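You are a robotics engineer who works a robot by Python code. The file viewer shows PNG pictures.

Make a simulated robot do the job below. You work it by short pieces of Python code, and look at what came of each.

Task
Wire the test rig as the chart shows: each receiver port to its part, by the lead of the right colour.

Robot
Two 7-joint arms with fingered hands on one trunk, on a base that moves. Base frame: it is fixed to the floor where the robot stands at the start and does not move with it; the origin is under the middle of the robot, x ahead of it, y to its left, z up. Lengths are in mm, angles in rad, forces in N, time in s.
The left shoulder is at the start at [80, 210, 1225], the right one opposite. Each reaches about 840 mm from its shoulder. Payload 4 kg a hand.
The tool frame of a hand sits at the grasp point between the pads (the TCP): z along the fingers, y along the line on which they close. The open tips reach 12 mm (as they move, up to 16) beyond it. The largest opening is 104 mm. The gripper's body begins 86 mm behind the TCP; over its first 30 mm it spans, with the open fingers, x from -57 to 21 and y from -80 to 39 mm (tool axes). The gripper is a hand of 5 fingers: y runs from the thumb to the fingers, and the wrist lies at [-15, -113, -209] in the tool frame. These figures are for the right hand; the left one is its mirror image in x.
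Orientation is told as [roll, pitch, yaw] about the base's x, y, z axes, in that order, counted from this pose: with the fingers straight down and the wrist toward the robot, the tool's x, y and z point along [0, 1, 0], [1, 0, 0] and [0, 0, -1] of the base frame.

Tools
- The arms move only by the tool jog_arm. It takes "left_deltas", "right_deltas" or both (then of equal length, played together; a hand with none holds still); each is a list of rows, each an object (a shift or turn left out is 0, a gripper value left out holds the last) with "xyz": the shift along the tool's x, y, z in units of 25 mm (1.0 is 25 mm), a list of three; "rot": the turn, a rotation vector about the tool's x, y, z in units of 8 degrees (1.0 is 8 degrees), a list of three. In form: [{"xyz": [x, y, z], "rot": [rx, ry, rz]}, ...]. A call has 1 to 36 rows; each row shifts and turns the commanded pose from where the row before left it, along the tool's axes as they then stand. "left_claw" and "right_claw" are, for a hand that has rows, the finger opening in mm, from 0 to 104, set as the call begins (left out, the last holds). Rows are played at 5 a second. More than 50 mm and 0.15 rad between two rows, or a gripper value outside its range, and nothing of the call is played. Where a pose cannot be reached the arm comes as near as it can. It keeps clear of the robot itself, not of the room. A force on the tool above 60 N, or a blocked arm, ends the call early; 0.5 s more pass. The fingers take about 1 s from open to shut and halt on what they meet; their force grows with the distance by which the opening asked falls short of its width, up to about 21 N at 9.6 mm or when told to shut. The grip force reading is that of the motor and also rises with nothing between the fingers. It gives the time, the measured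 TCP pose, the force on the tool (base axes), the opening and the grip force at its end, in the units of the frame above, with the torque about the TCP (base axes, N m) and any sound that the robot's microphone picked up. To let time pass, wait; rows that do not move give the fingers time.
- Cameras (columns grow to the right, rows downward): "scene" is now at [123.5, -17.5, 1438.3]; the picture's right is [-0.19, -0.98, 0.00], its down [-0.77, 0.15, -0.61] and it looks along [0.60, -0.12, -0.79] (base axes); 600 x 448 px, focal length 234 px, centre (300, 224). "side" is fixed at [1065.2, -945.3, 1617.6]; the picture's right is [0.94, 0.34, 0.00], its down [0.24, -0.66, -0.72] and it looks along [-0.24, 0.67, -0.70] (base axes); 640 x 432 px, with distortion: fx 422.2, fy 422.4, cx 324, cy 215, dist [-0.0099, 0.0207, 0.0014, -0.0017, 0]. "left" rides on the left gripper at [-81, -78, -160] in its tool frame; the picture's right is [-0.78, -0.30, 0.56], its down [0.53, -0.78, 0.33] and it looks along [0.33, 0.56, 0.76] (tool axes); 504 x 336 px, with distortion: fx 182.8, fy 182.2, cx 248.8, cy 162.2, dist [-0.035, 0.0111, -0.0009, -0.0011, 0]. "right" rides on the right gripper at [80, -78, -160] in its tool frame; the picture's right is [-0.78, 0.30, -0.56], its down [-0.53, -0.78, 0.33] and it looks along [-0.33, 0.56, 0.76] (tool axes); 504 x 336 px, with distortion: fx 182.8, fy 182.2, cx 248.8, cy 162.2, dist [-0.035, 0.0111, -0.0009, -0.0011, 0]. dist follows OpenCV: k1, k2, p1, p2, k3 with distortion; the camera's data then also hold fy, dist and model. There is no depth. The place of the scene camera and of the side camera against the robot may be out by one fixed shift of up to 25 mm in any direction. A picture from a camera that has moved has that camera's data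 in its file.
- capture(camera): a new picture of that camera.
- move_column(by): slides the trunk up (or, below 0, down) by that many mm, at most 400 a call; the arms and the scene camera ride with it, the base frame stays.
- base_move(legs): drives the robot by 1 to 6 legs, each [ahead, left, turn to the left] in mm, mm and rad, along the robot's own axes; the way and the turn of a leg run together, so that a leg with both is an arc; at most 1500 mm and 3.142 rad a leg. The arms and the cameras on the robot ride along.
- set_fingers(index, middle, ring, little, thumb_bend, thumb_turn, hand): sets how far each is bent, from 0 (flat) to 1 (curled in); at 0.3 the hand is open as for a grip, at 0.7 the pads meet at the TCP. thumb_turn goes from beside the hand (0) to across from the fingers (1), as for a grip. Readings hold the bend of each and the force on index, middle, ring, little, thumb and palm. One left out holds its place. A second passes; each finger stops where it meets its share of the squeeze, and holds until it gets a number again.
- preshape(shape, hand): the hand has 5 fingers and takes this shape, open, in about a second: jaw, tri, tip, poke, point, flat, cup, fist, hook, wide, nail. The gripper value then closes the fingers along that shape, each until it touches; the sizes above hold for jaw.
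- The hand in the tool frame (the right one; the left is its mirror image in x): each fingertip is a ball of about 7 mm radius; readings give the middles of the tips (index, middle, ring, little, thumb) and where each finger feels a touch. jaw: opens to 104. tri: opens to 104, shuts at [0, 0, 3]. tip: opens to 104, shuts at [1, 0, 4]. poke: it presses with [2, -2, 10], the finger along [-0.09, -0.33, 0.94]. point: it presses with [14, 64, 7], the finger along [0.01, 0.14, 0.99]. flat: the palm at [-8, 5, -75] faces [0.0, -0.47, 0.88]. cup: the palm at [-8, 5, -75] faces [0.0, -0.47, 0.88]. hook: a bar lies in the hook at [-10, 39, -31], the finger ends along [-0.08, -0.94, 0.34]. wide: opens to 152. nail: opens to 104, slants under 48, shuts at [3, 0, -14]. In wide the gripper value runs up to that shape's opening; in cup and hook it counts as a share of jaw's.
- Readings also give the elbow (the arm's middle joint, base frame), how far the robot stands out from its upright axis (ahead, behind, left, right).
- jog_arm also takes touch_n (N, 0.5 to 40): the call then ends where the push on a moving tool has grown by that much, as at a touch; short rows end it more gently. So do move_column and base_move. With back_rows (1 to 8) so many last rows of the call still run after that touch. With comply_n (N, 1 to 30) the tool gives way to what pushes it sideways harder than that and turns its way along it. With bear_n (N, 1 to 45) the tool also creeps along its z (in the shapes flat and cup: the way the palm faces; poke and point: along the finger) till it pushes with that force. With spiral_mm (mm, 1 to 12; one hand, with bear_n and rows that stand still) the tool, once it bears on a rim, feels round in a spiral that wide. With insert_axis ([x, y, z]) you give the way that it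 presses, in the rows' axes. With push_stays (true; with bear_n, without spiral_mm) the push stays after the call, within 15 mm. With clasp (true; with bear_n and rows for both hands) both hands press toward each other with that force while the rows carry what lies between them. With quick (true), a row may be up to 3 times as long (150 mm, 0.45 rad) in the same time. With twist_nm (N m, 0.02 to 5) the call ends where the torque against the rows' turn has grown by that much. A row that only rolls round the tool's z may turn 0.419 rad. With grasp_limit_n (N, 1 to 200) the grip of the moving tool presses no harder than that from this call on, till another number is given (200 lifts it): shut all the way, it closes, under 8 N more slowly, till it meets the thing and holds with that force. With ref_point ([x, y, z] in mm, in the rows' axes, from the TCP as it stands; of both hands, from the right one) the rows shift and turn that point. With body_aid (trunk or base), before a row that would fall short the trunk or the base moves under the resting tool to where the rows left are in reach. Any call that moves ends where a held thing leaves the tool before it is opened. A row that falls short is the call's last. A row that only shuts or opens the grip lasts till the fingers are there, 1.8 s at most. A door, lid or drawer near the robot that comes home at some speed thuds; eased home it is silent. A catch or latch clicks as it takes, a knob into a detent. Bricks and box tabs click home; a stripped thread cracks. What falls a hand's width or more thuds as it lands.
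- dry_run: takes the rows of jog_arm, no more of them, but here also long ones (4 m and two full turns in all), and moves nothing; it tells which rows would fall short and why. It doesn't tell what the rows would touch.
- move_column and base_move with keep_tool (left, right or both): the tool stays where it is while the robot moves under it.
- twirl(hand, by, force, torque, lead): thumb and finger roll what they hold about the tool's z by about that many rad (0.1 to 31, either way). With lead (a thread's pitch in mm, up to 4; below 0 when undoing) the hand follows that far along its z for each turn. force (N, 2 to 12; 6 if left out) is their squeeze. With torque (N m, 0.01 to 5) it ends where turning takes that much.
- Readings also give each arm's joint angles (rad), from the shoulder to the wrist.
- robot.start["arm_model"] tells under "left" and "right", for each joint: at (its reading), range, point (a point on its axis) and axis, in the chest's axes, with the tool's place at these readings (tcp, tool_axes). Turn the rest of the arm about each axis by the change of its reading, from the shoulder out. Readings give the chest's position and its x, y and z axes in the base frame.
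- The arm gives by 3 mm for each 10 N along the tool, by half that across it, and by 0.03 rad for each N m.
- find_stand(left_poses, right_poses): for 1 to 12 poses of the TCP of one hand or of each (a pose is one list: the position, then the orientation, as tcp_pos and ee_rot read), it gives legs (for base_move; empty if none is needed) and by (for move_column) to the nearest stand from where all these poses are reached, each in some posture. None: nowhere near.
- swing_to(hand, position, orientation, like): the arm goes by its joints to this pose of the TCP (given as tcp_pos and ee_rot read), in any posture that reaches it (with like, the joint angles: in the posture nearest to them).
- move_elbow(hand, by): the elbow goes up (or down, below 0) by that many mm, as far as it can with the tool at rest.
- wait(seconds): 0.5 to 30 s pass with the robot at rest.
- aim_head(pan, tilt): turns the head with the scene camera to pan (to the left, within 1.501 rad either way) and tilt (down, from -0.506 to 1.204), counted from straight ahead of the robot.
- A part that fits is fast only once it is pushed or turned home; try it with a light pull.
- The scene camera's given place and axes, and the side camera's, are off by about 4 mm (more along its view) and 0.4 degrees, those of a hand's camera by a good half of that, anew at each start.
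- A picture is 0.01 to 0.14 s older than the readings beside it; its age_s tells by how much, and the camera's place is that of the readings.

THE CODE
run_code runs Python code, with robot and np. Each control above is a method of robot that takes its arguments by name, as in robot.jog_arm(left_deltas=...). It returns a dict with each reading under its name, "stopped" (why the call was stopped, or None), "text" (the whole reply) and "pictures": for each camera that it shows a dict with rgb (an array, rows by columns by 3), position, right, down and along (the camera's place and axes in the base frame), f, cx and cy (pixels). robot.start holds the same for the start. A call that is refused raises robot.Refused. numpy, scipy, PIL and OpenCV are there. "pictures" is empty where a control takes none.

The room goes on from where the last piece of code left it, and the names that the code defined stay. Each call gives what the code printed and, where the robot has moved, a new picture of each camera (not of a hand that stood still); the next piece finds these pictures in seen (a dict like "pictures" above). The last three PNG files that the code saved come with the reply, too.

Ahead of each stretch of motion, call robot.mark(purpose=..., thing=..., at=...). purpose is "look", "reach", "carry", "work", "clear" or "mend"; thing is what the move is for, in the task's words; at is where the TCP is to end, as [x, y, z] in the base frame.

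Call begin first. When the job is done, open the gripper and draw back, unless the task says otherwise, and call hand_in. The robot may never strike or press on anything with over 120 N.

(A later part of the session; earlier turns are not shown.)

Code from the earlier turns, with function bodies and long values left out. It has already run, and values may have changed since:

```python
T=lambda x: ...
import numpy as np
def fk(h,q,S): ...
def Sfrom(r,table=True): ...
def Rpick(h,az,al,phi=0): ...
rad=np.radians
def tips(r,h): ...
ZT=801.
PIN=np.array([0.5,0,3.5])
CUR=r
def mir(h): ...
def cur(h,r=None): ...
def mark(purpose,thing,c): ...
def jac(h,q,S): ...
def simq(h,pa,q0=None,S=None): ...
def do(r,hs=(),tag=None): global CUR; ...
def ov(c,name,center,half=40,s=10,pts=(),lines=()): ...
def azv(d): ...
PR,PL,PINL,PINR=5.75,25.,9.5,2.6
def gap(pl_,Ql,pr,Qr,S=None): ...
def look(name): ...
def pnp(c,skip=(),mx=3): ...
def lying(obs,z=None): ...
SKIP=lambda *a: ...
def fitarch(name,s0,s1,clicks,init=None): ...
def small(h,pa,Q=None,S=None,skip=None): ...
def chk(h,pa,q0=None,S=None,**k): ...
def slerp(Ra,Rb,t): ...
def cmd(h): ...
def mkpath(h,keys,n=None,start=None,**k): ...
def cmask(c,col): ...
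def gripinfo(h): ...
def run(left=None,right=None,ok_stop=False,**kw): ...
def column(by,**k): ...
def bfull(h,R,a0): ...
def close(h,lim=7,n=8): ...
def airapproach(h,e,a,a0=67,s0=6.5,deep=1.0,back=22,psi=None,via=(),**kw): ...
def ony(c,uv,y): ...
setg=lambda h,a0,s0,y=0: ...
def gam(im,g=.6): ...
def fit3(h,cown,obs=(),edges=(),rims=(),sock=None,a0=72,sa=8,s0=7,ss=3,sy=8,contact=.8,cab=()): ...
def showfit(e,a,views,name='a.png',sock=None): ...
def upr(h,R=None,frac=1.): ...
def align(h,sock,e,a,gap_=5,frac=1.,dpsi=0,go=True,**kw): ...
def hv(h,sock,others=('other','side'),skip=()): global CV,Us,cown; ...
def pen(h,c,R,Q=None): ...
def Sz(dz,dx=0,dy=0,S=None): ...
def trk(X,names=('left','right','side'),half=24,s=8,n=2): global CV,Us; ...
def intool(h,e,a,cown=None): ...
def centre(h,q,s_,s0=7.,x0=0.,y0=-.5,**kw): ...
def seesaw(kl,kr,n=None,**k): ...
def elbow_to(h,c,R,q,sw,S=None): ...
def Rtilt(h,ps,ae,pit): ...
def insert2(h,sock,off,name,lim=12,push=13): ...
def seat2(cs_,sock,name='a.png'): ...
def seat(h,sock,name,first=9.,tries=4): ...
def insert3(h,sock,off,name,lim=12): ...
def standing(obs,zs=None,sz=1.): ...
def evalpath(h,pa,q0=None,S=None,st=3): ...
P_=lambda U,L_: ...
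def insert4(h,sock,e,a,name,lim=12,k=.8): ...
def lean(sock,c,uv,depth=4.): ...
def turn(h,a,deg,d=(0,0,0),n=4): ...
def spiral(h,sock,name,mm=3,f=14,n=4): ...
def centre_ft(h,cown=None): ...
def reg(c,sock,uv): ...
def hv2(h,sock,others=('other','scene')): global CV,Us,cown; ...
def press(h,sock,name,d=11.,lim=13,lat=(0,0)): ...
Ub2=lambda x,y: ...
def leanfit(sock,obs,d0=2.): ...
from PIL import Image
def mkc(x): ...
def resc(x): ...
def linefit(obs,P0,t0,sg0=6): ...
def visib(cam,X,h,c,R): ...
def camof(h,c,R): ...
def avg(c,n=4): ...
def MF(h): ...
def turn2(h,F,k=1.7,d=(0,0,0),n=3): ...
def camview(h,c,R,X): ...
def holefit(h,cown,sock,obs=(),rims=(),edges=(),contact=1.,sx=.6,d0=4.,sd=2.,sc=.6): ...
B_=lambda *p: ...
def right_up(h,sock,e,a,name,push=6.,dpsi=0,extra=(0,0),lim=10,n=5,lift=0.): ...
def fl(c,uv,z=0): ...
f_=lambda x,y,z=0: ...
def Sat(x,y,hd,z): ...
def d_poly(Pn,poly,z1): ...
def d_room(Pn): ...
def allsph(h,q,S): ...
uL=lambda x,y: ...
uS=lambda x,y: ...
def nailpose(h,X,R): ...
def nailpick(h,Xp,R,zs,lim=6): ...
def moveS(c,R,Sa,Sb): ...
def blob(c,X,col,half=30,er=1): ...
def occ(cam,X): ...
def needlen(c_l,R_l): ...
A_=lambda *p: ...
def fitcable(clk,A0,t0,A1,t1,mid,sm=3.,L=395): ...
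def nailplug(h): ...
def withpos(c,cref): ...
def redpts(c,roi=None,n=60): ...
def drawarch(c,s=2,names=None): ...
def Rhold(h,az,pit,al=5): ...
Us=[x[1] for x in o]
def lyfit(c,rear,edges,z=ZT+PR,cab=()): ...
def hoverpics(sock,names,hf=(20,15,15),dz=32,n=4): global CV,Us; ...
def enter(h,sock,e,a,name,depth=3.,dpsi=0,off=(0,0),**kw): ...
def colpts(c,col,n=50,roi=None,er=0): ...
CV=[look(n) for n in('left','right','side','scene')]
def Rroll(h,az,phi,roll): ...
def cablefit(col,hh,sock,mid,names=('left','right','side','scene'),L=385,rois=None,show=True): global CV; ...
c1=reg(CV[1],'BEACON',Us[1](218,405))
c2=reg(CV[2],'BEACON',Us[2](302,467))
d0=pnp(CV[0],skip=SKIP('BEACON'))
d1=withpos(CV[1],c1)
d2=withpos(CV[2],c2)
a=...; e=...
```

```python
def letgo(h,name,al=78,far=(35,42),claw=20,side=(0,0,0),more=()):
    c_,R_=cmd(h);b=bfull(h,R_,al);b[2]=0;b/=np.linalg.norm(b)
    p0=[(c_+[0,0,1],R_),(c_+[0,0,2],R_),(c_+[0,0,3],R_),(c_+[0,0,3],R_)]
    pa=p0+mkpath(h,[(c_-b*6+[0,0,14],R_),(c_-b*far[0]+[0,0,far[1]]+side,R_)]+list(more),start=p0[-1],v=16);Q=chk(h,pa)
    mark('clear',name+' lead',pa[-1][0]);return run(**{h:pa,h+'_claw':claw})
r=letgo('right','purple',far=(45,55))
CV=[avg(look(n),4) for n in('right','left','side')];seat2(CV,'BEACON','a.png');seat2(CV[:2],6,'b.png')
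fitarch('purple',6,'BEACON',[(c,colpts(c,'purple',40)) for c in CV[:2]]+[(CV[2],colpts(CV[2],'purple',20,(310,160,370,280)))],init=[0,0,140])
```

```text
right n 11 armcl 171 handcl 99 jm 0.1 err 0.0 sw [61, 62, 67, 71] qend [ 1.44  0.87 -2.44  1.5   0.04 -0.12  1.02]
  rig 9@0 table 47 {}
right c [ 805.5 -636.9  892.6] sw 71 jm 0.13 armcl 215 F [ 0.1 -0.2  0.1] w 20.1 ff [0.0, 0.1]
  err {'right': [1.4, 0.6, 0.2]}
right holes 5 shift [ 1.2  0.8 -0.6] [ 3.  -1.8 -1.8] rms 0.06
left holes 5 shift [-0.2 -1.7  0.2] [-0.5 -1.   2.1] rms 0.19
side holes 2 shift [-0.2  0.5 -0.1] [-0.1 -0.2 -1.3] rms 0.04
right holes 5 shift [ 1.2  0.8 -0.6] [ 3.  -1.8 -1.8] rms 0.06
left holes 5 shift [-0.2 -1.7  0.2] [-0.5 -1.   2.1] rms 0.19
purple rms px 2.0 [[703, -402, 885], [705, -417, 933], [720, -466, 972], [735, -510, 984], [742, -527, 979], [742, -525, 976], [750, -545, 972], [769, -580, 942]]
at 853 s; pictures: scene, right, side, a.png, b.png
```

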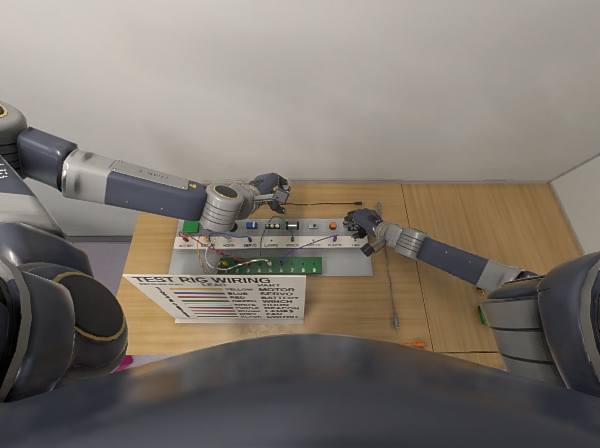

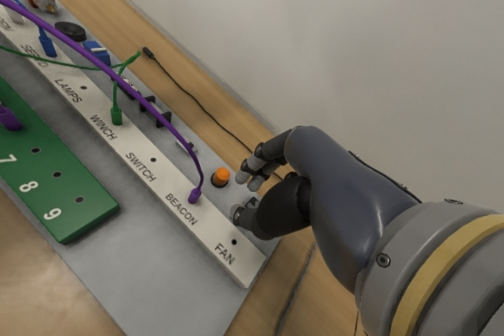

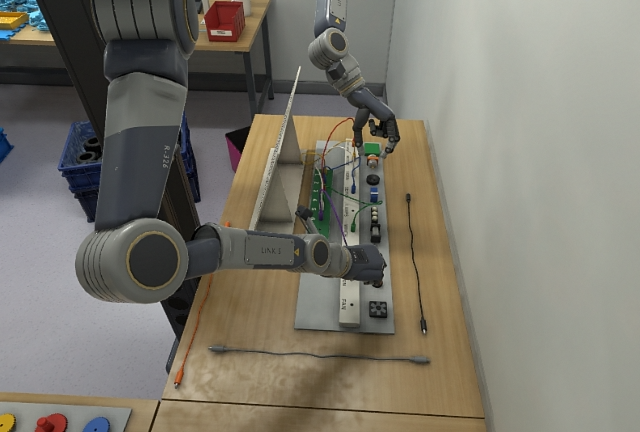

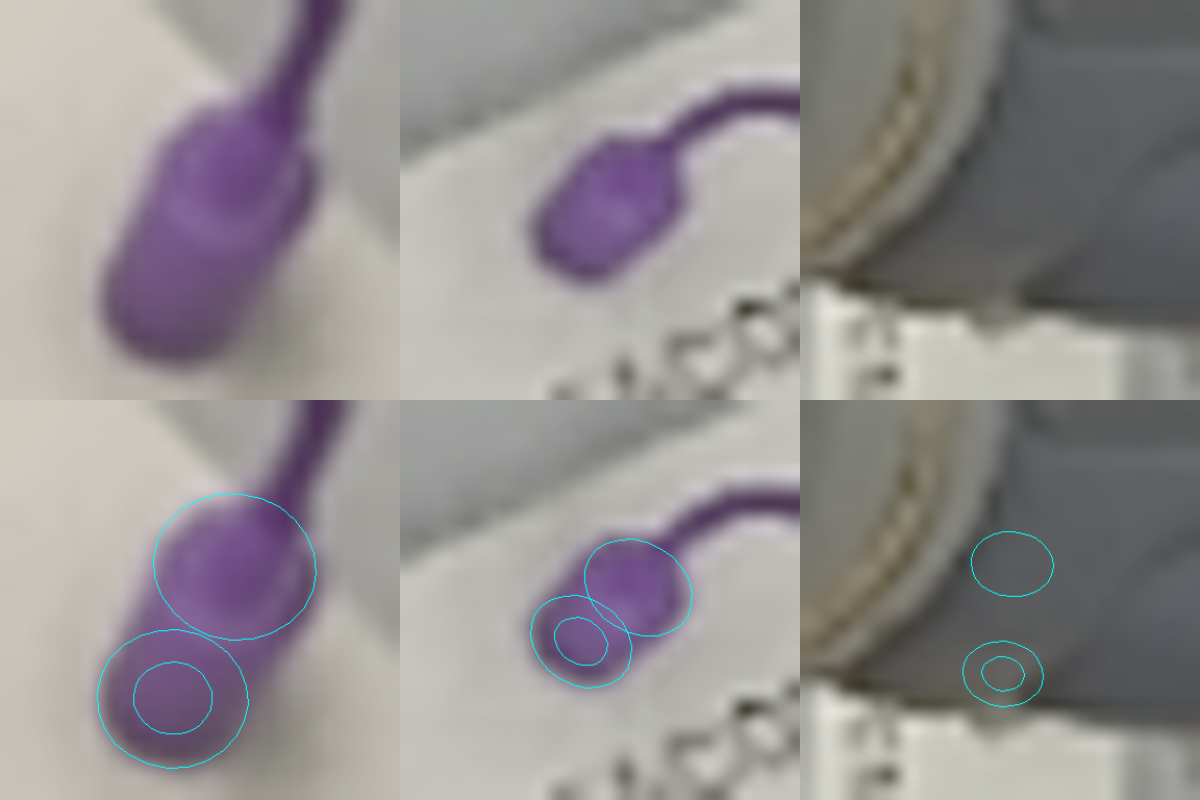

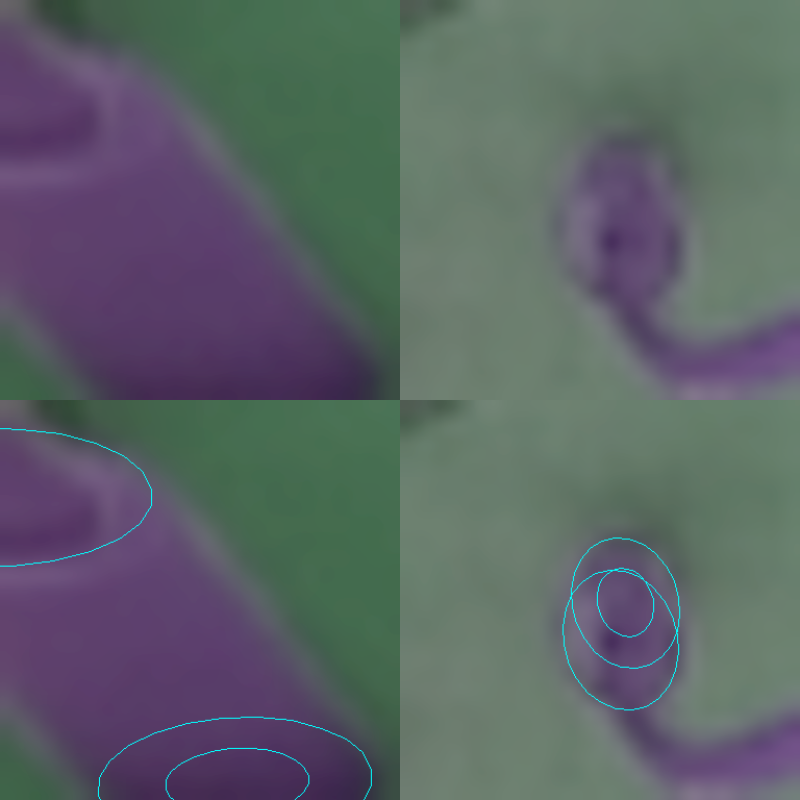

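```python
X=np.array([935,-785,807.]);CV=[CV[2],CV[1],look('scene')]
o=[ov(c_,None,X,20,15,pts=[X]) for c_ in CV];Us=[x[1] for x in o];Image.fromarray(np.hstack([gam(x[0]) for x in o])).save('a.png')
S0=Sfrom(CUR);cr,Rr=cmd('right');print(S0[0],CUR['right_joint angles'])
for zt_ in(1380,1360,1340):
    S1=Sz(zt_-S0[0][2])
    for al_,phi in[(5,-3),(-10,-3),(-20,-3)]:
        Rp=Rpick('right',rad(0),rad(al_),rad(phi));cp=X+Rp[:,2]*18.5
        st=(cr+[40,-60,110+zt_-S0[0][2]],slerp(Rr,Rp,.4));q0=simq('right',mkpath('right',[(cr+[40,-60,110],st[1])]))[-1]
        pr=mkpath('right',[(cp+[-15,10,70],Rp),(cp,Rp)],start=st);d,Q=evalpath('right',pr,q0=q0,S=S1);print(zt_,al_,Rp[:,2].round(2),d,Q[-1].round(2))
```

```text
[ 431.17 -468.67 1437.6 ] [1.442, 0.874, -2.44, 1.513, 0.045, -0.126, 1.011]
1380 5 [ 0.09  0.05 -0.99] {'j2': 1.5, 'jm': 0.01, 'q6': 0.3, 'arm': 66, 'body': 141, 'hcl': 62, 'err': 18.2, 'dq': 0.35} [ 0.51  0.92 -2.43  0.04 -0.04  1.26  0.72]
1380 -10 [-0.17  0.05 -0.98] {'j2': 1.53, 'jm': -0.01, 'q6': 0.44, 'arm': 36, 'body': 147, 'hcl': 28, 'err': 58.3, 'dq': 0.24} [ 0.51  0.99 -2.43  0.14 -0.2   1.37  0.97]
1380 -20 [-0.34  0.05 -0.94] {'j2': 1.55, 'jm': -0.01, 'q6': 0.53, 'arm': 14, 'body': 139, 'hcl': 1, 'err': 84.4, 'dq': 0.68} [ 0.47  0.95 -1.7   0.08 -0.98  1.53  1.12]
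1360 5 [ 0.09  0.05 -0.99] {'j2': 1.51, 'jm': 0.03, 'q6': 0.3, 'arm': 62, 'body': 145, 'hcl': 62, 'err': 7.0, 'dq': 0.25} [ 0.52  0.95 -2.44  0.06 -0.05  1.28  0.74]
1360 -10 [-0.17  0.05 -0.98] {'j2': 1.54, 'jm': -0.01, 'q6': 0.44, 'arm': 29, 'body': 151, 'hcl': 28, 'err': 48.6, 'dq': 0.23} [ 0.51  1.03 -2.57  0.17 -0.05  1.37  0.97]
1360 -20 [-0.34  0.05 -0.94] {'j2': 1.55, 'jm': -0.01, 'q6': 0.53, 'arm': 13, 'body': 138, 'hcl': 1, 'err': 72.4, 'dq': 0.9} [ 0.45  0.97 -1.46  0.04 -1.2   1.57  1.12]
1340 5 [ 0.09  0.05 -0.99] {'j2': 1.51, 'jm': 0.06, 'q6': 0.3, 'arm': 57, 'body': 155, 'hcl': 62, 'err': 0.0, 'dq': 0.19} [ 0.57  1.02 -2.45  0.18 -0.06  1.24  0.76]
1340 -10 [-0.17  0.05 -0.98] {'j2': 1.54, 'jm': -0.01, 'q6': 0.44, 'arm': 17, 'body': 147, 'hcl': 28, 'err': 34.0, 'dq': 0.29} [ 0.47  1.01 -2.51  0.06 -0.09  1.46  0.99]
1340 -20 [-0.34  0.05 -0.94] {'j2': 1.55, 'jm': -0.01, 'q6': 0.53, 'arm': 10, 'body': 141, 'hcl': 1, 'err': 62.1, 'dq': 0.52} [ 0.45  1.   -1.53  0.04 -1.13  1.59  1.13]
at 853 s; pictures: a.png
```

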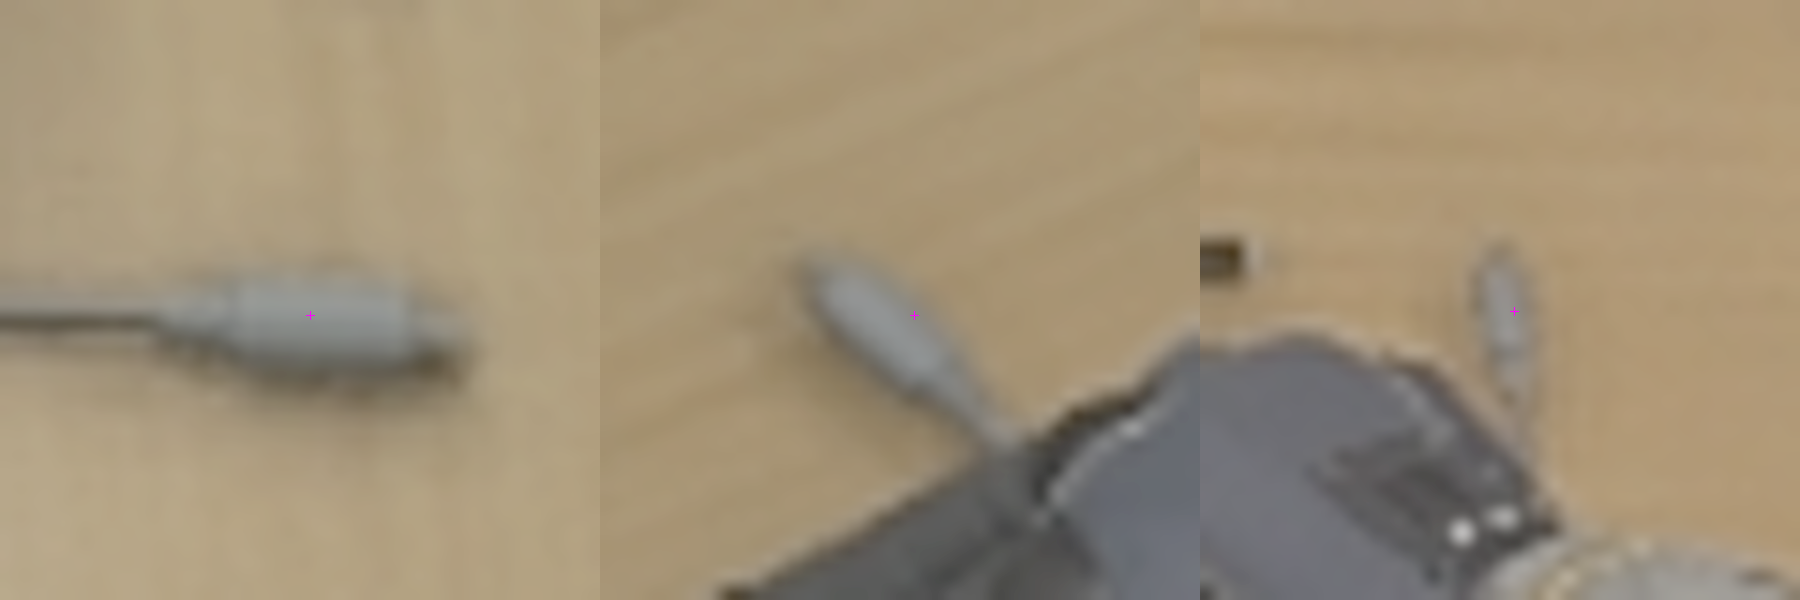

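```python
eG,azG=lying([(pnp(CV[0]),Us[0](234,316),Us[0](411,322))],z=ZT+PR);XG=eG+azv(azG)*12
for zt_ in(1437,1400,1372):
    S1=Sz(zt_-S0[0][2])
    for al_,phi in[(15,-3),(22,-3),(30,-3)]:
        Rp=Rpick('right',rad(azG),rad(al_),rad(phi));cp=XG+Rp[:,2]*18.5
        st=(cr+[40,-60,110+zt_-S0[0][2]],slerp(Rr,Rp,.4));q0=simq('right',mkpath('right',[(cr+[40,-60,110],st[1])]))[-1]
        pr=mkpath('right',[(cp+[-15,10,70],Rp),(cp,Rp)],start=st);d,Q=evalpath('right',pr,q0=q0,S=S1);print(zt_,al_,Rp[:,2].round(2),d,Q[-1].round(2))
small('right',pr,Q,S1)
```

```text
side holes 3 shift [-0.1  0.4  0.1] [ 0.   0.2 -0.2] rms 0.12
rear [ 923.9 -785.4  806.7] az 1.6 res [-0.4  0.1  0.4 -0.1 -0. ]
1437 15 [ 0.26  0.06 -0.96] {'j2': 1.43, 'jm': 0.03, 'q6': 0.24, 'arm': 93, 'body': 133, 'hcl': 71, 'err': 39.0, 'dq': 0.36} [ 0.56  0.82 -2.28  0.06 -0.09  1.13  0.47]
1437 22 [ 0.37  0.06 -0.93] {'j2': 1.4, 'jm': 0.05, 'q6': 0.18, 'arm': 121, 'body': 132, 'hcl': 75, 'err': 30.3, 'dq': 0.25} [ 0.6   0.8  -2.16  0.08 -0.13  1.08  0.32]
1437 30 [ 0.5   0.06 -0.86] {'j2': 1.35, 'jm': -0.0, 'q6': 0.13, 'arm': 135, 'body': 126, 'hcl': 81, 'err': 22.0, 'dq': 0.36} [ 0.61  0.74 -1.99  0.03 -0.16  1.08  0.13]
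1400 15 [ 0.26  0.06 -0.96] {'j2': 1.44, 'jm': -0.0, 'q6': 0.24, 'arm': 94, 'body': 136, 'hcl': 71, 'err': 14.1, 'dq': 0.29} [ 0.54  0.86 -2.28  0.03 -0.09  1.18  0.5 ]
1400 22 [ 0.37  0.06 -0.93] {'j2': 1.41, 'jm': 0.02, 'q6': 0.18, 'arm': 108, 'body': 136, 'hcl': 75, 'err': 4.7, 'dq': 0.29} [ 0.59  0.83 -2.17  0.06 -0.12  1.12  0.35]
1400 30 [ 0.5   0.06 -0.86] {'j2': 1.36, 'jm': 0.12, 'q6': 0.13, 'arm': 118, 'body': 139, 'hcl': 81, 'err': 0.0, 'dq': 0.21} [ 0.68  0.81 -2.04  0.15 -0.19  1.05  0.18]
1372 15 [ 0.26  0.06 -0.96] {'j2': 1.46, 'jm': 0.1, 'q6': 0.24, 'arm': 85, 'body': 147, 'hcl': 71, 'err': 0.0, 'dq': 0.21} [ 0.59  0.93 -2.31  0.14 -0.1   1.15  0.53]
1372 22 [ 0.37  0.06 -0.93] {'j2': 1.42, 'jm': 0.15, 'q6': 0.18, 'arm': 108, 'body': 158, 'hcl': 75, 'err': 0.0, 'dq': 0.17} [ 0.73  0.95 -2.23  0.34 -0.17  1.01  0.41]
1372 30 [ 0.5   0.06 -0.86] {'j2': 1.37, 'jm': 0.18, 'q6': 0.13, 'arm': 117, 'body': 161, 'hcl': 81, 'err': 0.0, 'dq': 0.16} [ 0.85  0.92 -2.12  0.45 -0.24  0.92  0.26]
  rig 42@13 table -5 {}
at 853 s; pictures: none, as the robot has not moved
```

```python
Rp=Rpick('right',rad(azG),rad(18),rad(-3));ch=XG*[1,1,0]+[0,0,ZT+30]+Rp[:,2]*18.5
pr=mkpath('right',[(cr+[55,-65,25],slerp(Rr,Rp,.45)),(ch+[0,0,75],Rp)],v=24);Q=chk('right',pr)
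mark('reach','grey lead',ch-[0,0,22]);do(robot.preshape(shape='nail',hand='right'),[])
r=run(right=pr,right_claw=24)
r=column(ch[2]-cur('right')[0][2]);print((T(tips(CUR,'right'))[[0,4]]).round(1))
CV=[avg(look(n),3) for n in('right','side')]
o=[ov(c_,None,XG,hf,s_,pts=[XG]) for c_,hf,s_ in zip(CV,(30,30),(12,12))];Us=[x[1] for x in o];Image.fromarray(np.hstack([gam(x[0]) for x in o])).save('a.png')
```

```text
right n 13 armcl 96 handcl 73 jm 0.13 err 0.0 sw [72, 88, 97, 101, 104] qend [ 0.78  1.08 -2.31  0.52 -0.19  0.97  0.55]
  rig 70@0 table 93 {}
right c [ 943.1 -785.1  889.9] sw 97 jm 0.37 armcl 99 F [-0.7 -0.3  0.2] w 24.8 ff [0.0, 0.1]
  err {'right': [1.6, -1.1, 1.5]}
left c [ 823.8 -430.5  988.2] sw 118 jm 0.25 armcl 55 F [-0.  -0.5  0.3] w 34.1 ff [0.1, 0.0]
right c [ 941.5 -785.6  810.8] sw 97 jm 0.36 armcl 99 F [-0.5  0.4 -0.5] w 24.8 ff [0.1, 0.0]
trunk [ 430.9 -470.9 1360.7]
[[ 933.2 -767.2  828.2]
 [ 935.5 -806.7  827.1]]
at 858 s; pictures: scene, right, left, side, a.png
```

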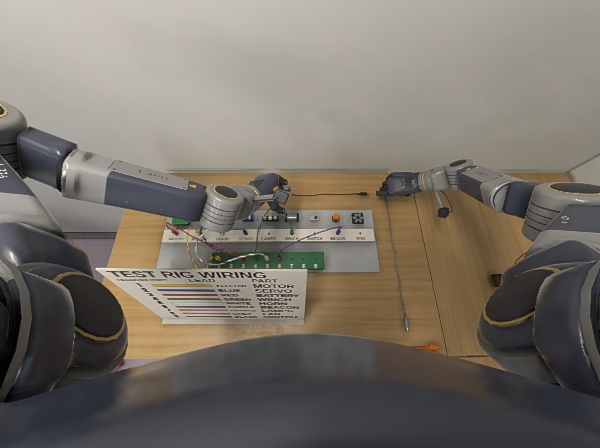

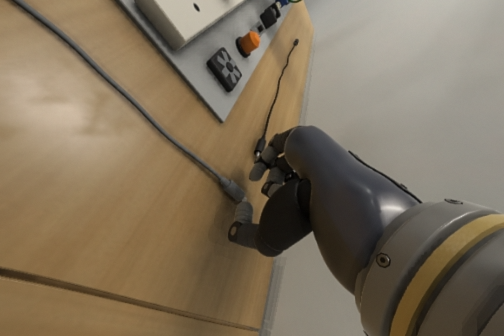

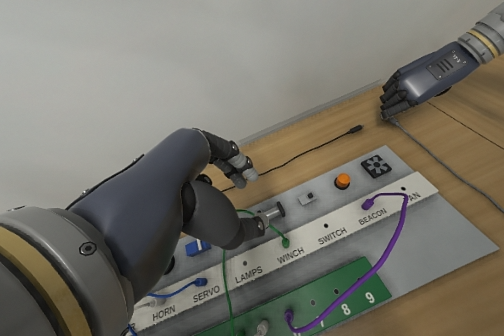

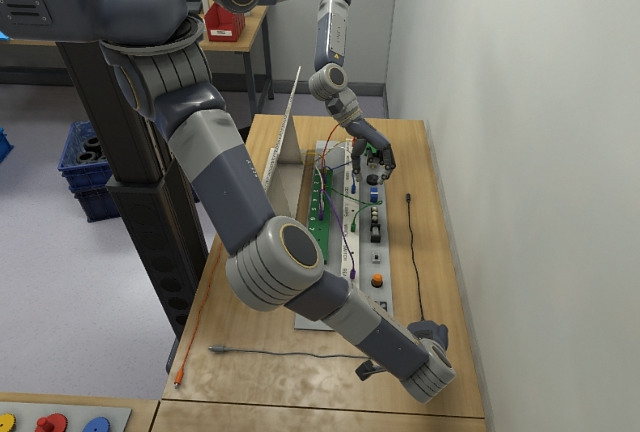

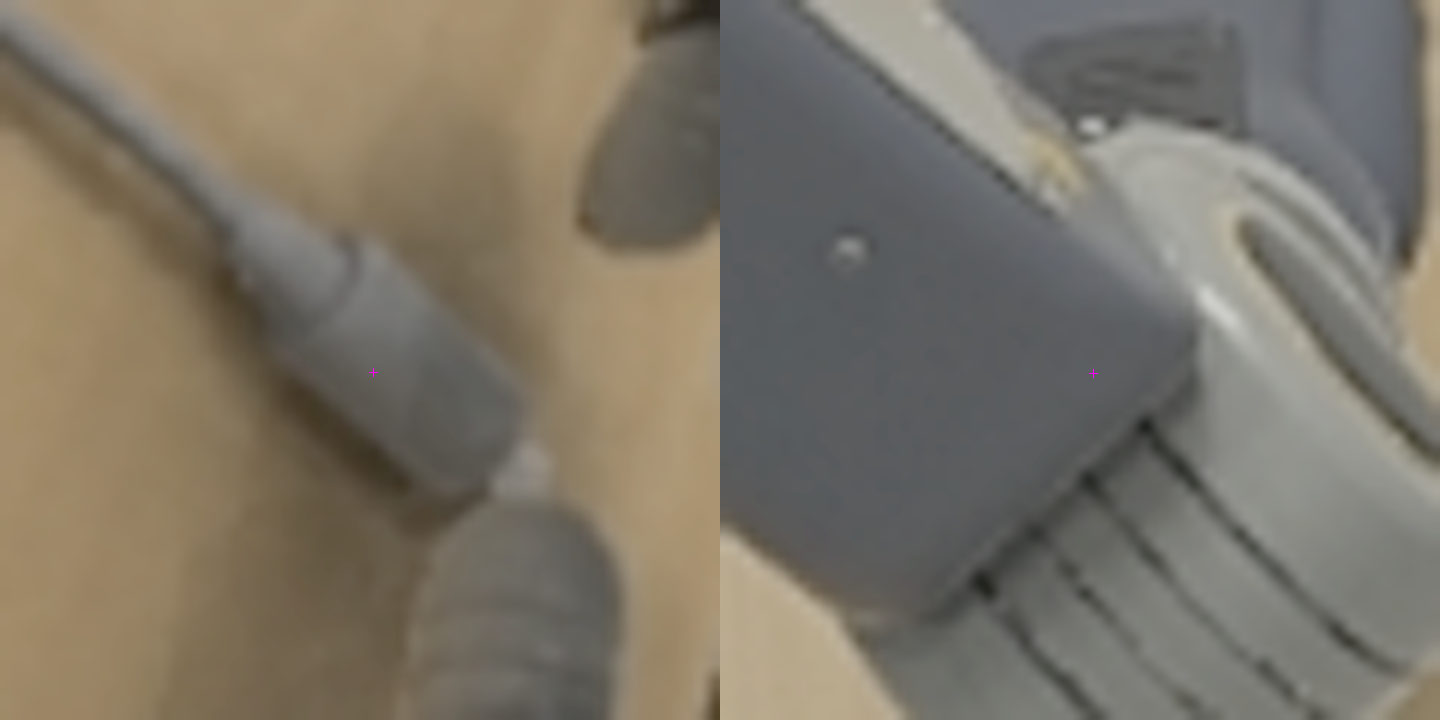

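```python
eG,azG=lying([(CV[0],Us[0](320,295),Us[0](472,443))],z=ZT+PR);XG=eG+azv(azG)*12
r=nailpick('right',XG,Rp,ZT)
CV=[look(n) for n in('right','left')];m,_=nailplug('right')
o=[ov(c_,None,m,hf,s_) for c_,hf,s_ in zip(CV,(45,30),(8,12))];Image.fromarray(np.hstack([gam(x[0]) for x in o])).save('a.png')
```

```text
rear [ 926.4 -783.1  806.6] az 0.3 res [-1.6 -0.7  2.   0.7 -0.3]
NOTE ['stopped in row 13 (right hand): touch']
touch True tips z [8.7 7.7] dxy [2.3 0.5] [0.1, 0.0, 0.0, 0.1, 1.9, 0.0]
right c [ 947.6 -779.9  791.2] sw 96 jm 0.35 armcl 92 F [ 0.1 -0.   3.4] w 7.9 ff [7.5, 7.0]
  tips [[4.0, 10.8, -14.8], [-8.8, -3.2, -57.9], [3.1, -12.1, -15.4]] touch [[3.4, 3.8, -11.9], None, None, None, [2.7, -8.3, -13.4]] [7.5, 0.0, 0.0, 0.1, 7.0, 0.0]
  tip z [7.1 6.8]
at 864 s; pictures: scene, right, side, a.png
```

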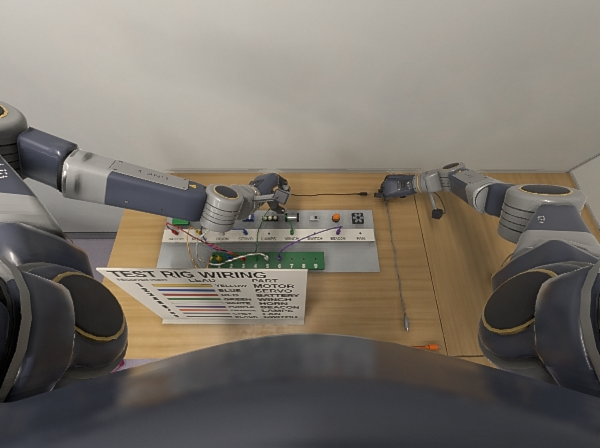

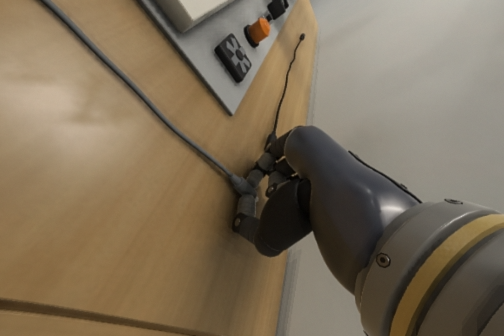

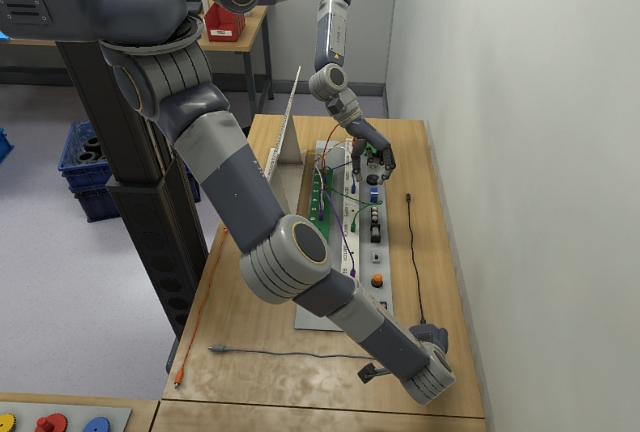

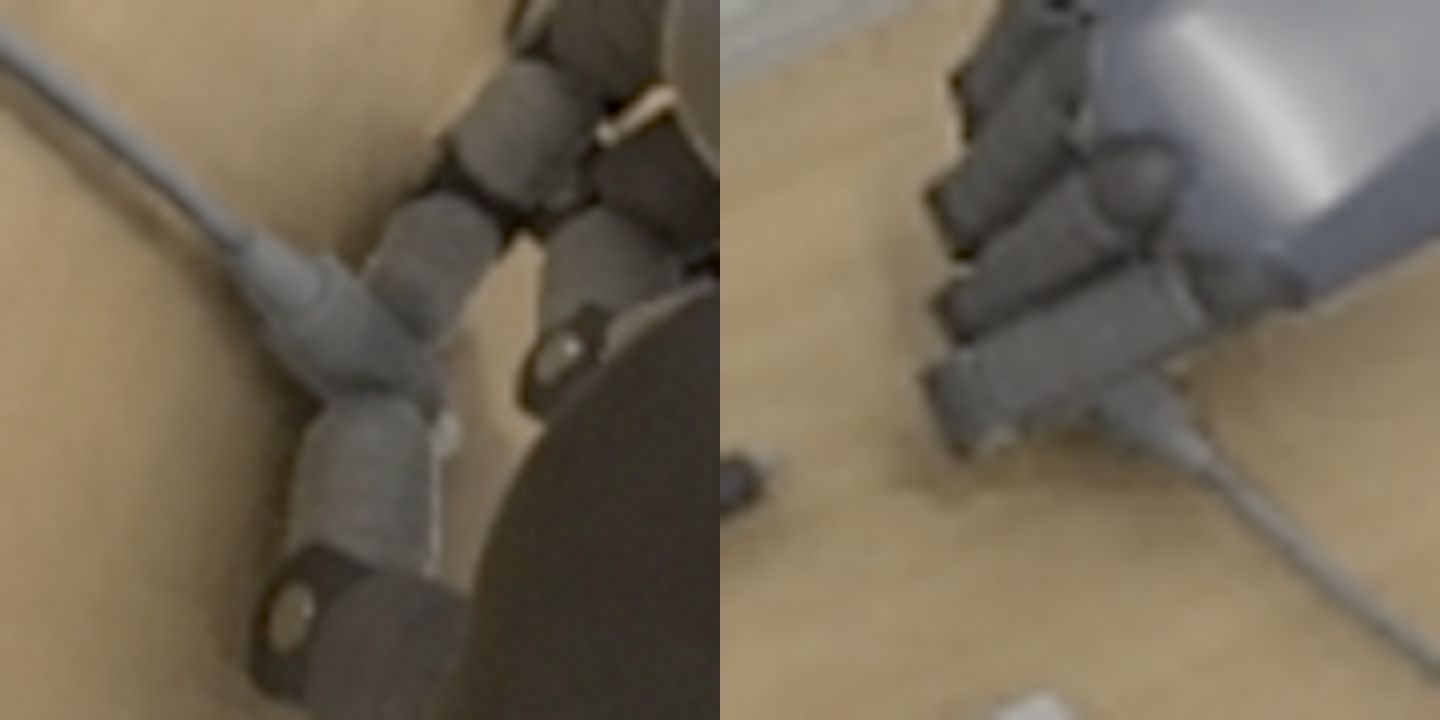

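```python
cr,Rr=cmd('right')
def hp(X,R): return (np.array(X,float)+R[:,2]*18.5-R[:,0]*3.5,R)
pa=[(cr+[0,0,8*k],Rr) for k in range(1,5)]
Ra,Rb,Rc_=Rhold('right',0,-5,al=12),Rhold('right',-35,-5),Rhold('right',-90,-5)
pa+=mkpath('right',[hp([935,-785,1000],Ra),hp([945,-795,1135],Rhold('right',-10,-5)),hp([975,-810,1172],Rb)],start=pa[-1],v=17,ramp=3)
pb=mkpath('right',[hp([975,-820,1182],Rhold('right',-65,-5)),hp([935,-770,1184],Rc_),hp([915,-660,1184],Rc_)],start=pa[-1],v=16,w=.09,ramp=3)
print(len(pa),len(pb));d,Q=evalpath('right',pa+pb);print(d,Q[-1].round(2));print(gap([cur('left')],[np.array(CUR['left_joint angles'])],pa+pb,Q))
# quasi-static drag estimate
P_=np.array([500,-785.]);tr=[]
for c_,R_ in pa+pb:
    m=c_-R_[:,2]*18.5;ex=R_[:2,0]/np.linalg.norm(R_[:2,0]);hz=m[2]-ZT;top=m[:2]+ex*60;Lh=np.sqrt(max(392**2-hz**2,0))+27*(1-hz/392)*0;w=P_-(top+ex*27*hz/392);n=np.linalg.norm(w)
    if n>Lh: P_=P_-w/n*(n-Lh)
    tr.append(P_.copy())
print(np.array(tr)[::3].round(0).tolist(),tr[-1].round(0))
```

```text
28 21
{'j2': 2.17, 'jm': -0.01, 'q6': 0.07, 'arm': 73, 'body': 161, 'hcl': 18, 'err': 186.7, 'dq': 0.63} [ 0.96  2.17 -2.48  1.64 -0.63  0.07  2.98]
173
[[500.0, -785.0], [500.0, -785.0], [500.0, -785.0], [500.0, -785.0], [512.0, -785.0], [538.0, -785.0], [581.0, -785.0], [640.0, -784.0], [722.0, -781.0], [783.0, -776.0], [801.0, -774.0], [837.0, -768.0], [863.0, -761.0], [879.0, -750.0], [892.0, -727.0], [902.0, -685.0], [906.0, -659.0]] [ 906. -659.]
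at 864 s; pictures: none, as the robot has not moved
```

```python
def elbow_of(h,q,S=None):
    f=fk(h,q,S or Sfrom(CUR));return f
f=fk('right',np.array(CUR['right_joint angles']),Sfrom(CUR));print(f.keys(),T(np.array(CUR['right_elbow'])))
```

```text
dict_keys(['sh', 'el', 'wr', 'p', 'R', 'ea', 'wa', 'R3', 'R4']) [ 688.87 -861.03 1202.2 ]
at 864 s; pictures: none, as the robot has not moved
```

```python
def simelbow(h,q,dz,S=None):
    S=S or Sfrom(CUR);q=np.array(q,float);f0=fk(h,q,S);z0=f0['el'][2];pose=(f0['p']+f0['R']@(PIN*mir(h)),f0['R'])
    for it in range(400):
        p0,R0_,J=jac(h,q,S);n=np.linalg.svd(J)[2][-1];g=(fk(h,q+n*1e-3,S)['el'][2]-fk(h,q,S)['el'][2])/1e-3;rem=z0+dz-fk(h,q,S)['el'][2]
        if abs(rem)<1 or abs(g)<2: break
        q=simq(h,[pose],q+n*np.clip(rem/g,-.04,.04),S)[-1]
    return q
q0=simq('right',pa[:4])[-1]
for dz in(0,-30,-50,-70,-90):
    q1=simelbow('right',q0,dz);print(dz,q1.round(2),fk('right',q1,Sfrom(CUR))['el'].round(0))
    for up_ in(0,40):
        S1=Sz(up_);st=(pa[3][0]+[0,0,up_],Rr)
        p_=mkpath('right',[hp([935,-785,1000],Ra),hp([945,-795,1135],Rhold('right',-10,-5)),hp([975,-810,1172],Rb)],start=st,v=17,ramp=3)
        d,Q=evalpath('right',p_+pb,q0=q1,S=S1);print('    ',up_,d,Q[-1].round(2))
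```

```text
0 [ 0.81  1.08 -2.19  0.57 -0.35  0.96  0.63] [ 682. -887. 1230.]
     0 {'j2': 2.17, 'jm': -0.01, 'q6': 0.07, 'arm': 73, 'body': 161, 'hcl': 18, 'err': 186.7, 'dq': 0.63} [ 0.96  2.17 -2.48  1.64 -0.63  0.07  2.98]
     40 {'j2': 2.17, 'jm': -0.01, 'q6': 0.09, 'arm': 72, 'body': 162, 'hcl': 18, 'err': 0.0, 'dq': 1.49} [ 0.82  2.   -2.01  2.04  0.89 -0.9   1.59]
-30 [ 0.86  0.99 -1.86  0.57 -0.77  1.02  0.74] [ 658. -886. 1200.]
     0 {'j2': 2.17, 'jm': -0.0, 'q6': 0.09, 'arm': 78, 'body': 163, 'hcl': 18, 'err': 188.7, 'dq': 0.39} [ 0.97  2.17 -2.46  1.63 -0.65  0.09  2.99]
     40 {'j2': 2.17, 'jm': -0.01, 'q6': 0.1, 'arm': 77, 'body': 162, 'hcl': 18, 'err': 0.0, 'dq': 1.3} [ 0.76  2.1  -2.11  2.04  0.89 -0.81  1.68]
-50 [ 0.88  0.92 -1.64  0.57 -1.03  1.07  0.79] [ 645. -878. 1180.]
     0 {'j2': 2.16, 'jm': -0.01, 'q6': 0.09, 'arm': 81, 'body': 161, 'hcl': 18, 'err': 189.8, 'dq': 0.32} [ 0.96  2.16 -2.46  1.61 -0.67  0.1   3.01]
     40 {'j2': 2.12, 'jm': -0.01, 'q6': 0.06, 'arm': 80, 'body': 161, 'hcl': 18, 'err': 188.4, 'dq': 0.4} [ 0.98  2.12 -2.48  1.62 -0.7   0.06  3.01]
-70 [ 0.87  0.85 -1.39  0.57 -1.28  1.14  0.82] [ 636. -864. 1160.]
     0 {'j2': 1.47, 'jm': -0.01, 'q6': 0.96, 'arm': 81, 'body': 79, 'hcl': 18, 'err': 92.2, 'dq': 0.48} [ 0.49  0.56 -0.22  2.09 -2.87  1.88  3.01]
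     40 {'j2': 1.39, 'jm': -0.01, 'q6': 0.89, 'arm': 81, 'body': 72, 'hcl': 18, 'err': 91.1, 'dq': 0.48} [ 0.61  0.43 -0.35  2.08 -2.87  1.73  3.01]
-90 [ 0.84  0.78 -1.11  0.57 -1.54  1.21  0.83] [ 630. -845. 1141.]
     0 {'j2': 1.19, 'jm': -0.01, 'q6': 1.22, 'arm': 80, 'body': 79, 'hcl': 18, 'err': 92.2, 'dq': 0.29} [ 0.49  0.56 -0.22  2.09 -2.87  1.88  3.01]
     40 {'j2': 1.11, 'jm': -0.01, 'q6': 1.22, 'arm': 81, 'body': 72, 'hcl': 18, 'err': 91.1, 'dq': 0.3} [ 0.61  0.43 -0.35  2.08 -2.87  1.73  3.01]
at 864 s; pictures: none, as the robot has not moved
```

```python
def drag(pa_,P0,Lh0=392):
    P_=np.array(P0,float);tr=[]
    for c_,R_ in pa_:
        m=c_-R_[:,2]*18.5;ex=R_[:2,0]/np.linalg.norm(R_[:2,0]);hz=m[2]-ZT;Lh=np.sqrt(max(Lh0**2-hz**2,0));w=P_-(m[:2]+ex*87*(hz/Lh0)**2);n=np.linalg.norm(w)
        if n>Lh: P_=P_-w/n*(n-Lh)
        tr.append(P_.copy())
    return np.array(tr)
for X1,az1 in[([900,-780,900],-75),([880,-790,920],-80),([920,-800,900],-85),([900,-820,900],-90)]:
  p1=pa[:4]+mkpath('right',[hp(X1,Rhold('right',az1,-5))],start=pa[3],v=17,ramp=2);d1,Q1=evalpath('right',p1);print(X1,az1,d1,Q1[-1].round(2))
  for dz in(0,-60,-120):
    q1=simelbow('right',Q1[-1],dz)
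    p_=mkpath('right',[hp([925,-840,1080],Rc_),hp([960,-850,1170],Rc_),hp([945,-790,1184],Rc_),hp([912,-660,1184],Rc_)],start=p1[-1],v=17,ramp=3)
    d,Q=evalpath('right',p_,q0=q1);print('    ',dz,q1.round(2),d,Q[-1].round(2))
print(drag(p1+p_,[500,-785])[::3].round(0).tolist())
```

```text
[900, -780, 900] -75 {'j2': 1.27, 'jm': 0.21, 'q6': 0.03, 'arm': 90, 'body': 164, 'hcl': 66, 'err': 0.0, 'dq': 0.12} [ 1.2   1.27 -2.35  1.52  0.03 -0.31  1.35]
     0 [ 1.2   1.27 -2.35  1.52  0.03 -0.31  1.35] {'j2': 2.17, 'jm': -0.01, 'q6': 0.18, 'arm': 167, 'body': 161, 'hcl': 46, 'err': 0.0, 'dq': 0.35} [ 0.86  2.17 -1.94  2.06  1.08 -0.84  1.52]
     -60 [ 1.38  1.06 -2.14  1.52  0.47 -0.38  0.6 ] {'j2': 1.73, 'jm': 0.43, 'q6': 0.39, 'arm': 169, 'body': 185, 'hcl': 46, 'err': 0.0, 'dq': 0.08} [ 0.96  1.73 -1.63  2.06  0.95 -1.22  1.25]
     -120 [ 1.52  0.83 -1.95  1.52  0.65 -0.52  0.09] {'j2': 1.33, 'jm': 0.3, 'q6': 0.53, 'arm': 173, 'body': 172, 'hcl': 46, 'err': 0.0, 'dq': 0.07} [ 0.94  1.33 -1.39  2.06  0.76 -1.53  0.98]
[880, -790, 920] -80 {'j2': 1.3, 'jm': 0.2, 'q6': 0.04, 'arm': 90, 'body': 164, 'hcl': 66, 'err': 0.0, 'dq': 0.12} [ 1.3   1.3  -2.34  1.65  0.04 -0.41  1.35]
     0 [ 1.3   1.3  -2.34  1.65  0.04 -0.41  1.35] {'j2': 2.17, 'jm': -0.01, 'q6': 0.17, 'arm': 168, 'body': 161, 'hcl': 49, 'err': 0.0, 'dq': 0.34} [ 0.86  2.17 -1.94  2.06  1.08 -0.84  1.52]
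     -60 [ 1.47  1.1  -2.16  1.65  0.35 -0.47  0.75] {'j2': 1.82, 'jm': 0.34, 'q6': 0.47, 'arm': 171, 'body': 185, 'hcl': 49, 'err': 0.0, 'dq': 0.09} [ 0.95  1.82 -1.69  2.06  0.98 -1.14  1.3 ]
     -120 [ 1.62  0.87 -2.01  1.65  0.52 -0.58  0.28] {'j2': 1.4, 'jm': 0.24, 'q6': 0.59, 'arm': 174, 'body': 176, 'hcl': 49, 'err': 0.0, 'dq': 0.07} [ 0.95  1.4  -1.43  2.06  0.8  -1.47  1.03]
[920, -800, 900] -85 {'j2': 1.25, 'jm': 0.24, 'q6': 0.0, 'arm': 90, 'body': 164, 'hcl': 66, 'err': 0.0, 'dq': 0.11} [ 1.17  1.25 -2.3   1.48  0.1  -0.42  1.4 ]
     0 [ 1.17  1.25 -2.3   1.48  0.1  -0.42  1.4 ] {'j2': 2.17, 'jm': -0.01, 'q6': 0.18, 'arm': 167, 'body': 161, 'hcl': 46, 'err': 0.0, 'dq': 0.32} [ 0.86  2.17 -1.94  2.06  1.08 -0.84  1.52]
     -60 [ 1.33  1.04 -2.09  1.48  0.34 -0.48  0.83] {'j2': 1.85, 'jm': 0.32, 'q6': 0.49, 'arm': 169, 'body': 185, 'hcl': 46, 'err': 0.0, 'dq': 0.09} [ 0.95  1.85 -1.71  2.06  0.99 -1.12  1.32]
     -120 [ 1.46  0.8  -1.88  1.48  0.46 -0.58  0.36] {'j2': 1.4, 'jm': 0.38, 'q6': 0.59, 'arm': 172, 'body': 168, 'hcl': 46, 'err': 0.0, 'dq': 0.07} [ 0.95  1.4  -1.43  2.06  0.8  -1.47  1.03]
[900, -820, 900] -90 {'j2': 1.22, 'jm': 0.24, 'q6': 0.04, 'arm': 90, 'body': 164, 'hcl': 66, 'err': 0.0, 'dq': 0.11} [ 1.29  1.21 -2.29  1.53  0.09 -0.48  1.37]
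     0 [ 1.29  1.21 -2.29  1.53  0.09 -0.48  1.37] {'j2': 2.17, 'jm': -0.01, 'q6': 0.19, 'arm': 167, 'body': 161, 'hcl': 46, 'err': 0.0, 'dq': 0.29} [ 0.86  2.17 -1.94  2.06  1.08 -0.84  1.52]
     -60 [ 1.45  1.   -2.09  1.53  0.28 -0.53  0.84] {'j2': 1.81, 'jm': 0.35, 'q6': 0.53, 'arm': 169, 'body': 185, 'hcl': 46, 'err': 0.0, 'dq': 0.09} [ 0.95  1.81 -1.68  2.06  0.98 -1.15  1.3 ]
     -120 [ 1.59  0.76 -1.9   1.53  0.39 -0.62  0.37] {'j2': 1.38, 'jm': 0.27, 'q6': 0.63, 'arm': 172, 'body': 161, 'hcl': 46, 'err': 0.0, 'dq': 0.07} [ 0.94  1.38 -1.42  2.06  0.78 -1.49  1.01]
[[550.0, -785.0], [551.0, -785.0], [551.0, -785.0], [551.0, -785.0], [551.0, -785.0], [551.0, -785.0], [551.0, -785.0], [551.0, -785.0], [555.0, -785.0], [591.0, -788.0], [639.0, -790.0], [717.0, -791.0], [819.0, -786.0], [868.0, -775.0], [892.0, -751.0], [905.0, -716.0], [910.0, -673.0]]
at 864 s; pictures: none, as the robot has not moved
```

```python
p1=pa[:4]+mkpath('right',[hp([912,-800,900],Rhold('right',-85,-5))],start=pa[3],v=17,ramp=2);Q=chk('right',p1)
mark('carry','grey lead',hp([912,-690,1184],Rc_)[0]);r=run(right=p1);print(CUR['right_joint angles'])
r=do(robot.move_elbow(hand='right',by=-110),['right']);print(CUR['right_joint angles'])
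p2=mkpath('right',[hp([922,-835,1090],Rc_)],v=20,ramp=1.5);p2+=mkpath('right',[hp([945,-848,1155],Rc_),hp([955,-835,1177],Rc_)],start=p2[-1],v=8,ramp=1.5);Q=chk('right',p2);print(Q[:,1].max())
r=run(right=p2);gripinfo('right')
trk(np.array([880,-770,820.]),names=('right','side','left'),half=50,s=6,n=2)
```

```text
right n 19 armcl 90 handcl 66 jm 0.24 err 0.0 sw [96, 97, 94, 92, 92, 92, 90] qend [ 1.2   1.24 -2.3   1.5   0.09 -0.43  1.38]
  rig 52@0 table 4 {}
right c [ 913.7 -805.9  881.3] sw 90 jm 0.26 armcl 209 F [-0.9  0.3 -0.3] w 8.0 ff [2.7, 2.6]
  err {'right': [-0.3, -0.9, -0.7]}
[1.211, 1.236, -2.306, 1.504, 0.091, -0.431, 1.381]
right c [ 912.7 -805.   881.4] sw 53 jm 0.39 armcl 218 F [ 0.2  0.8 -0.4] w 8.1 ff [2.9, 2.8]
[1.478, 0.862, -1.962, 1.503, 0.431, -0.555, 0.461]
right n 26 armcl 175 handcl 51 jm 0.39 err 0.0 sw [53, 60, 69, 73, 78, 81] qend [ 1.33  1.46 -1.47  1.75  1.08 -1.05  0.47]
  rig 124@0 table 95 {}
1.4559251248438159
right c [ 956.1 -839.1 1158.7] sw 80 jm 0.53 armcl 177 F [ 0.4  0.5 -0.4] w 7.7 ff [1.8, 1.7]
  err {'right': [-0.4, 1.0, -0.3]}
  tips [[3.9, 9.6, -13.9], [-9.6, -4.4, -53.0], [2.4, -12.8, -14.6]] touch [[0.7, 3.6, -9.7], None, None, None, [1.6, -6.9, -10.1]] [1.8, 0.1, 0.0, 0.1, 1.7, 0.0]
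at 876 s; pictures: scene, right, side, a.png
```

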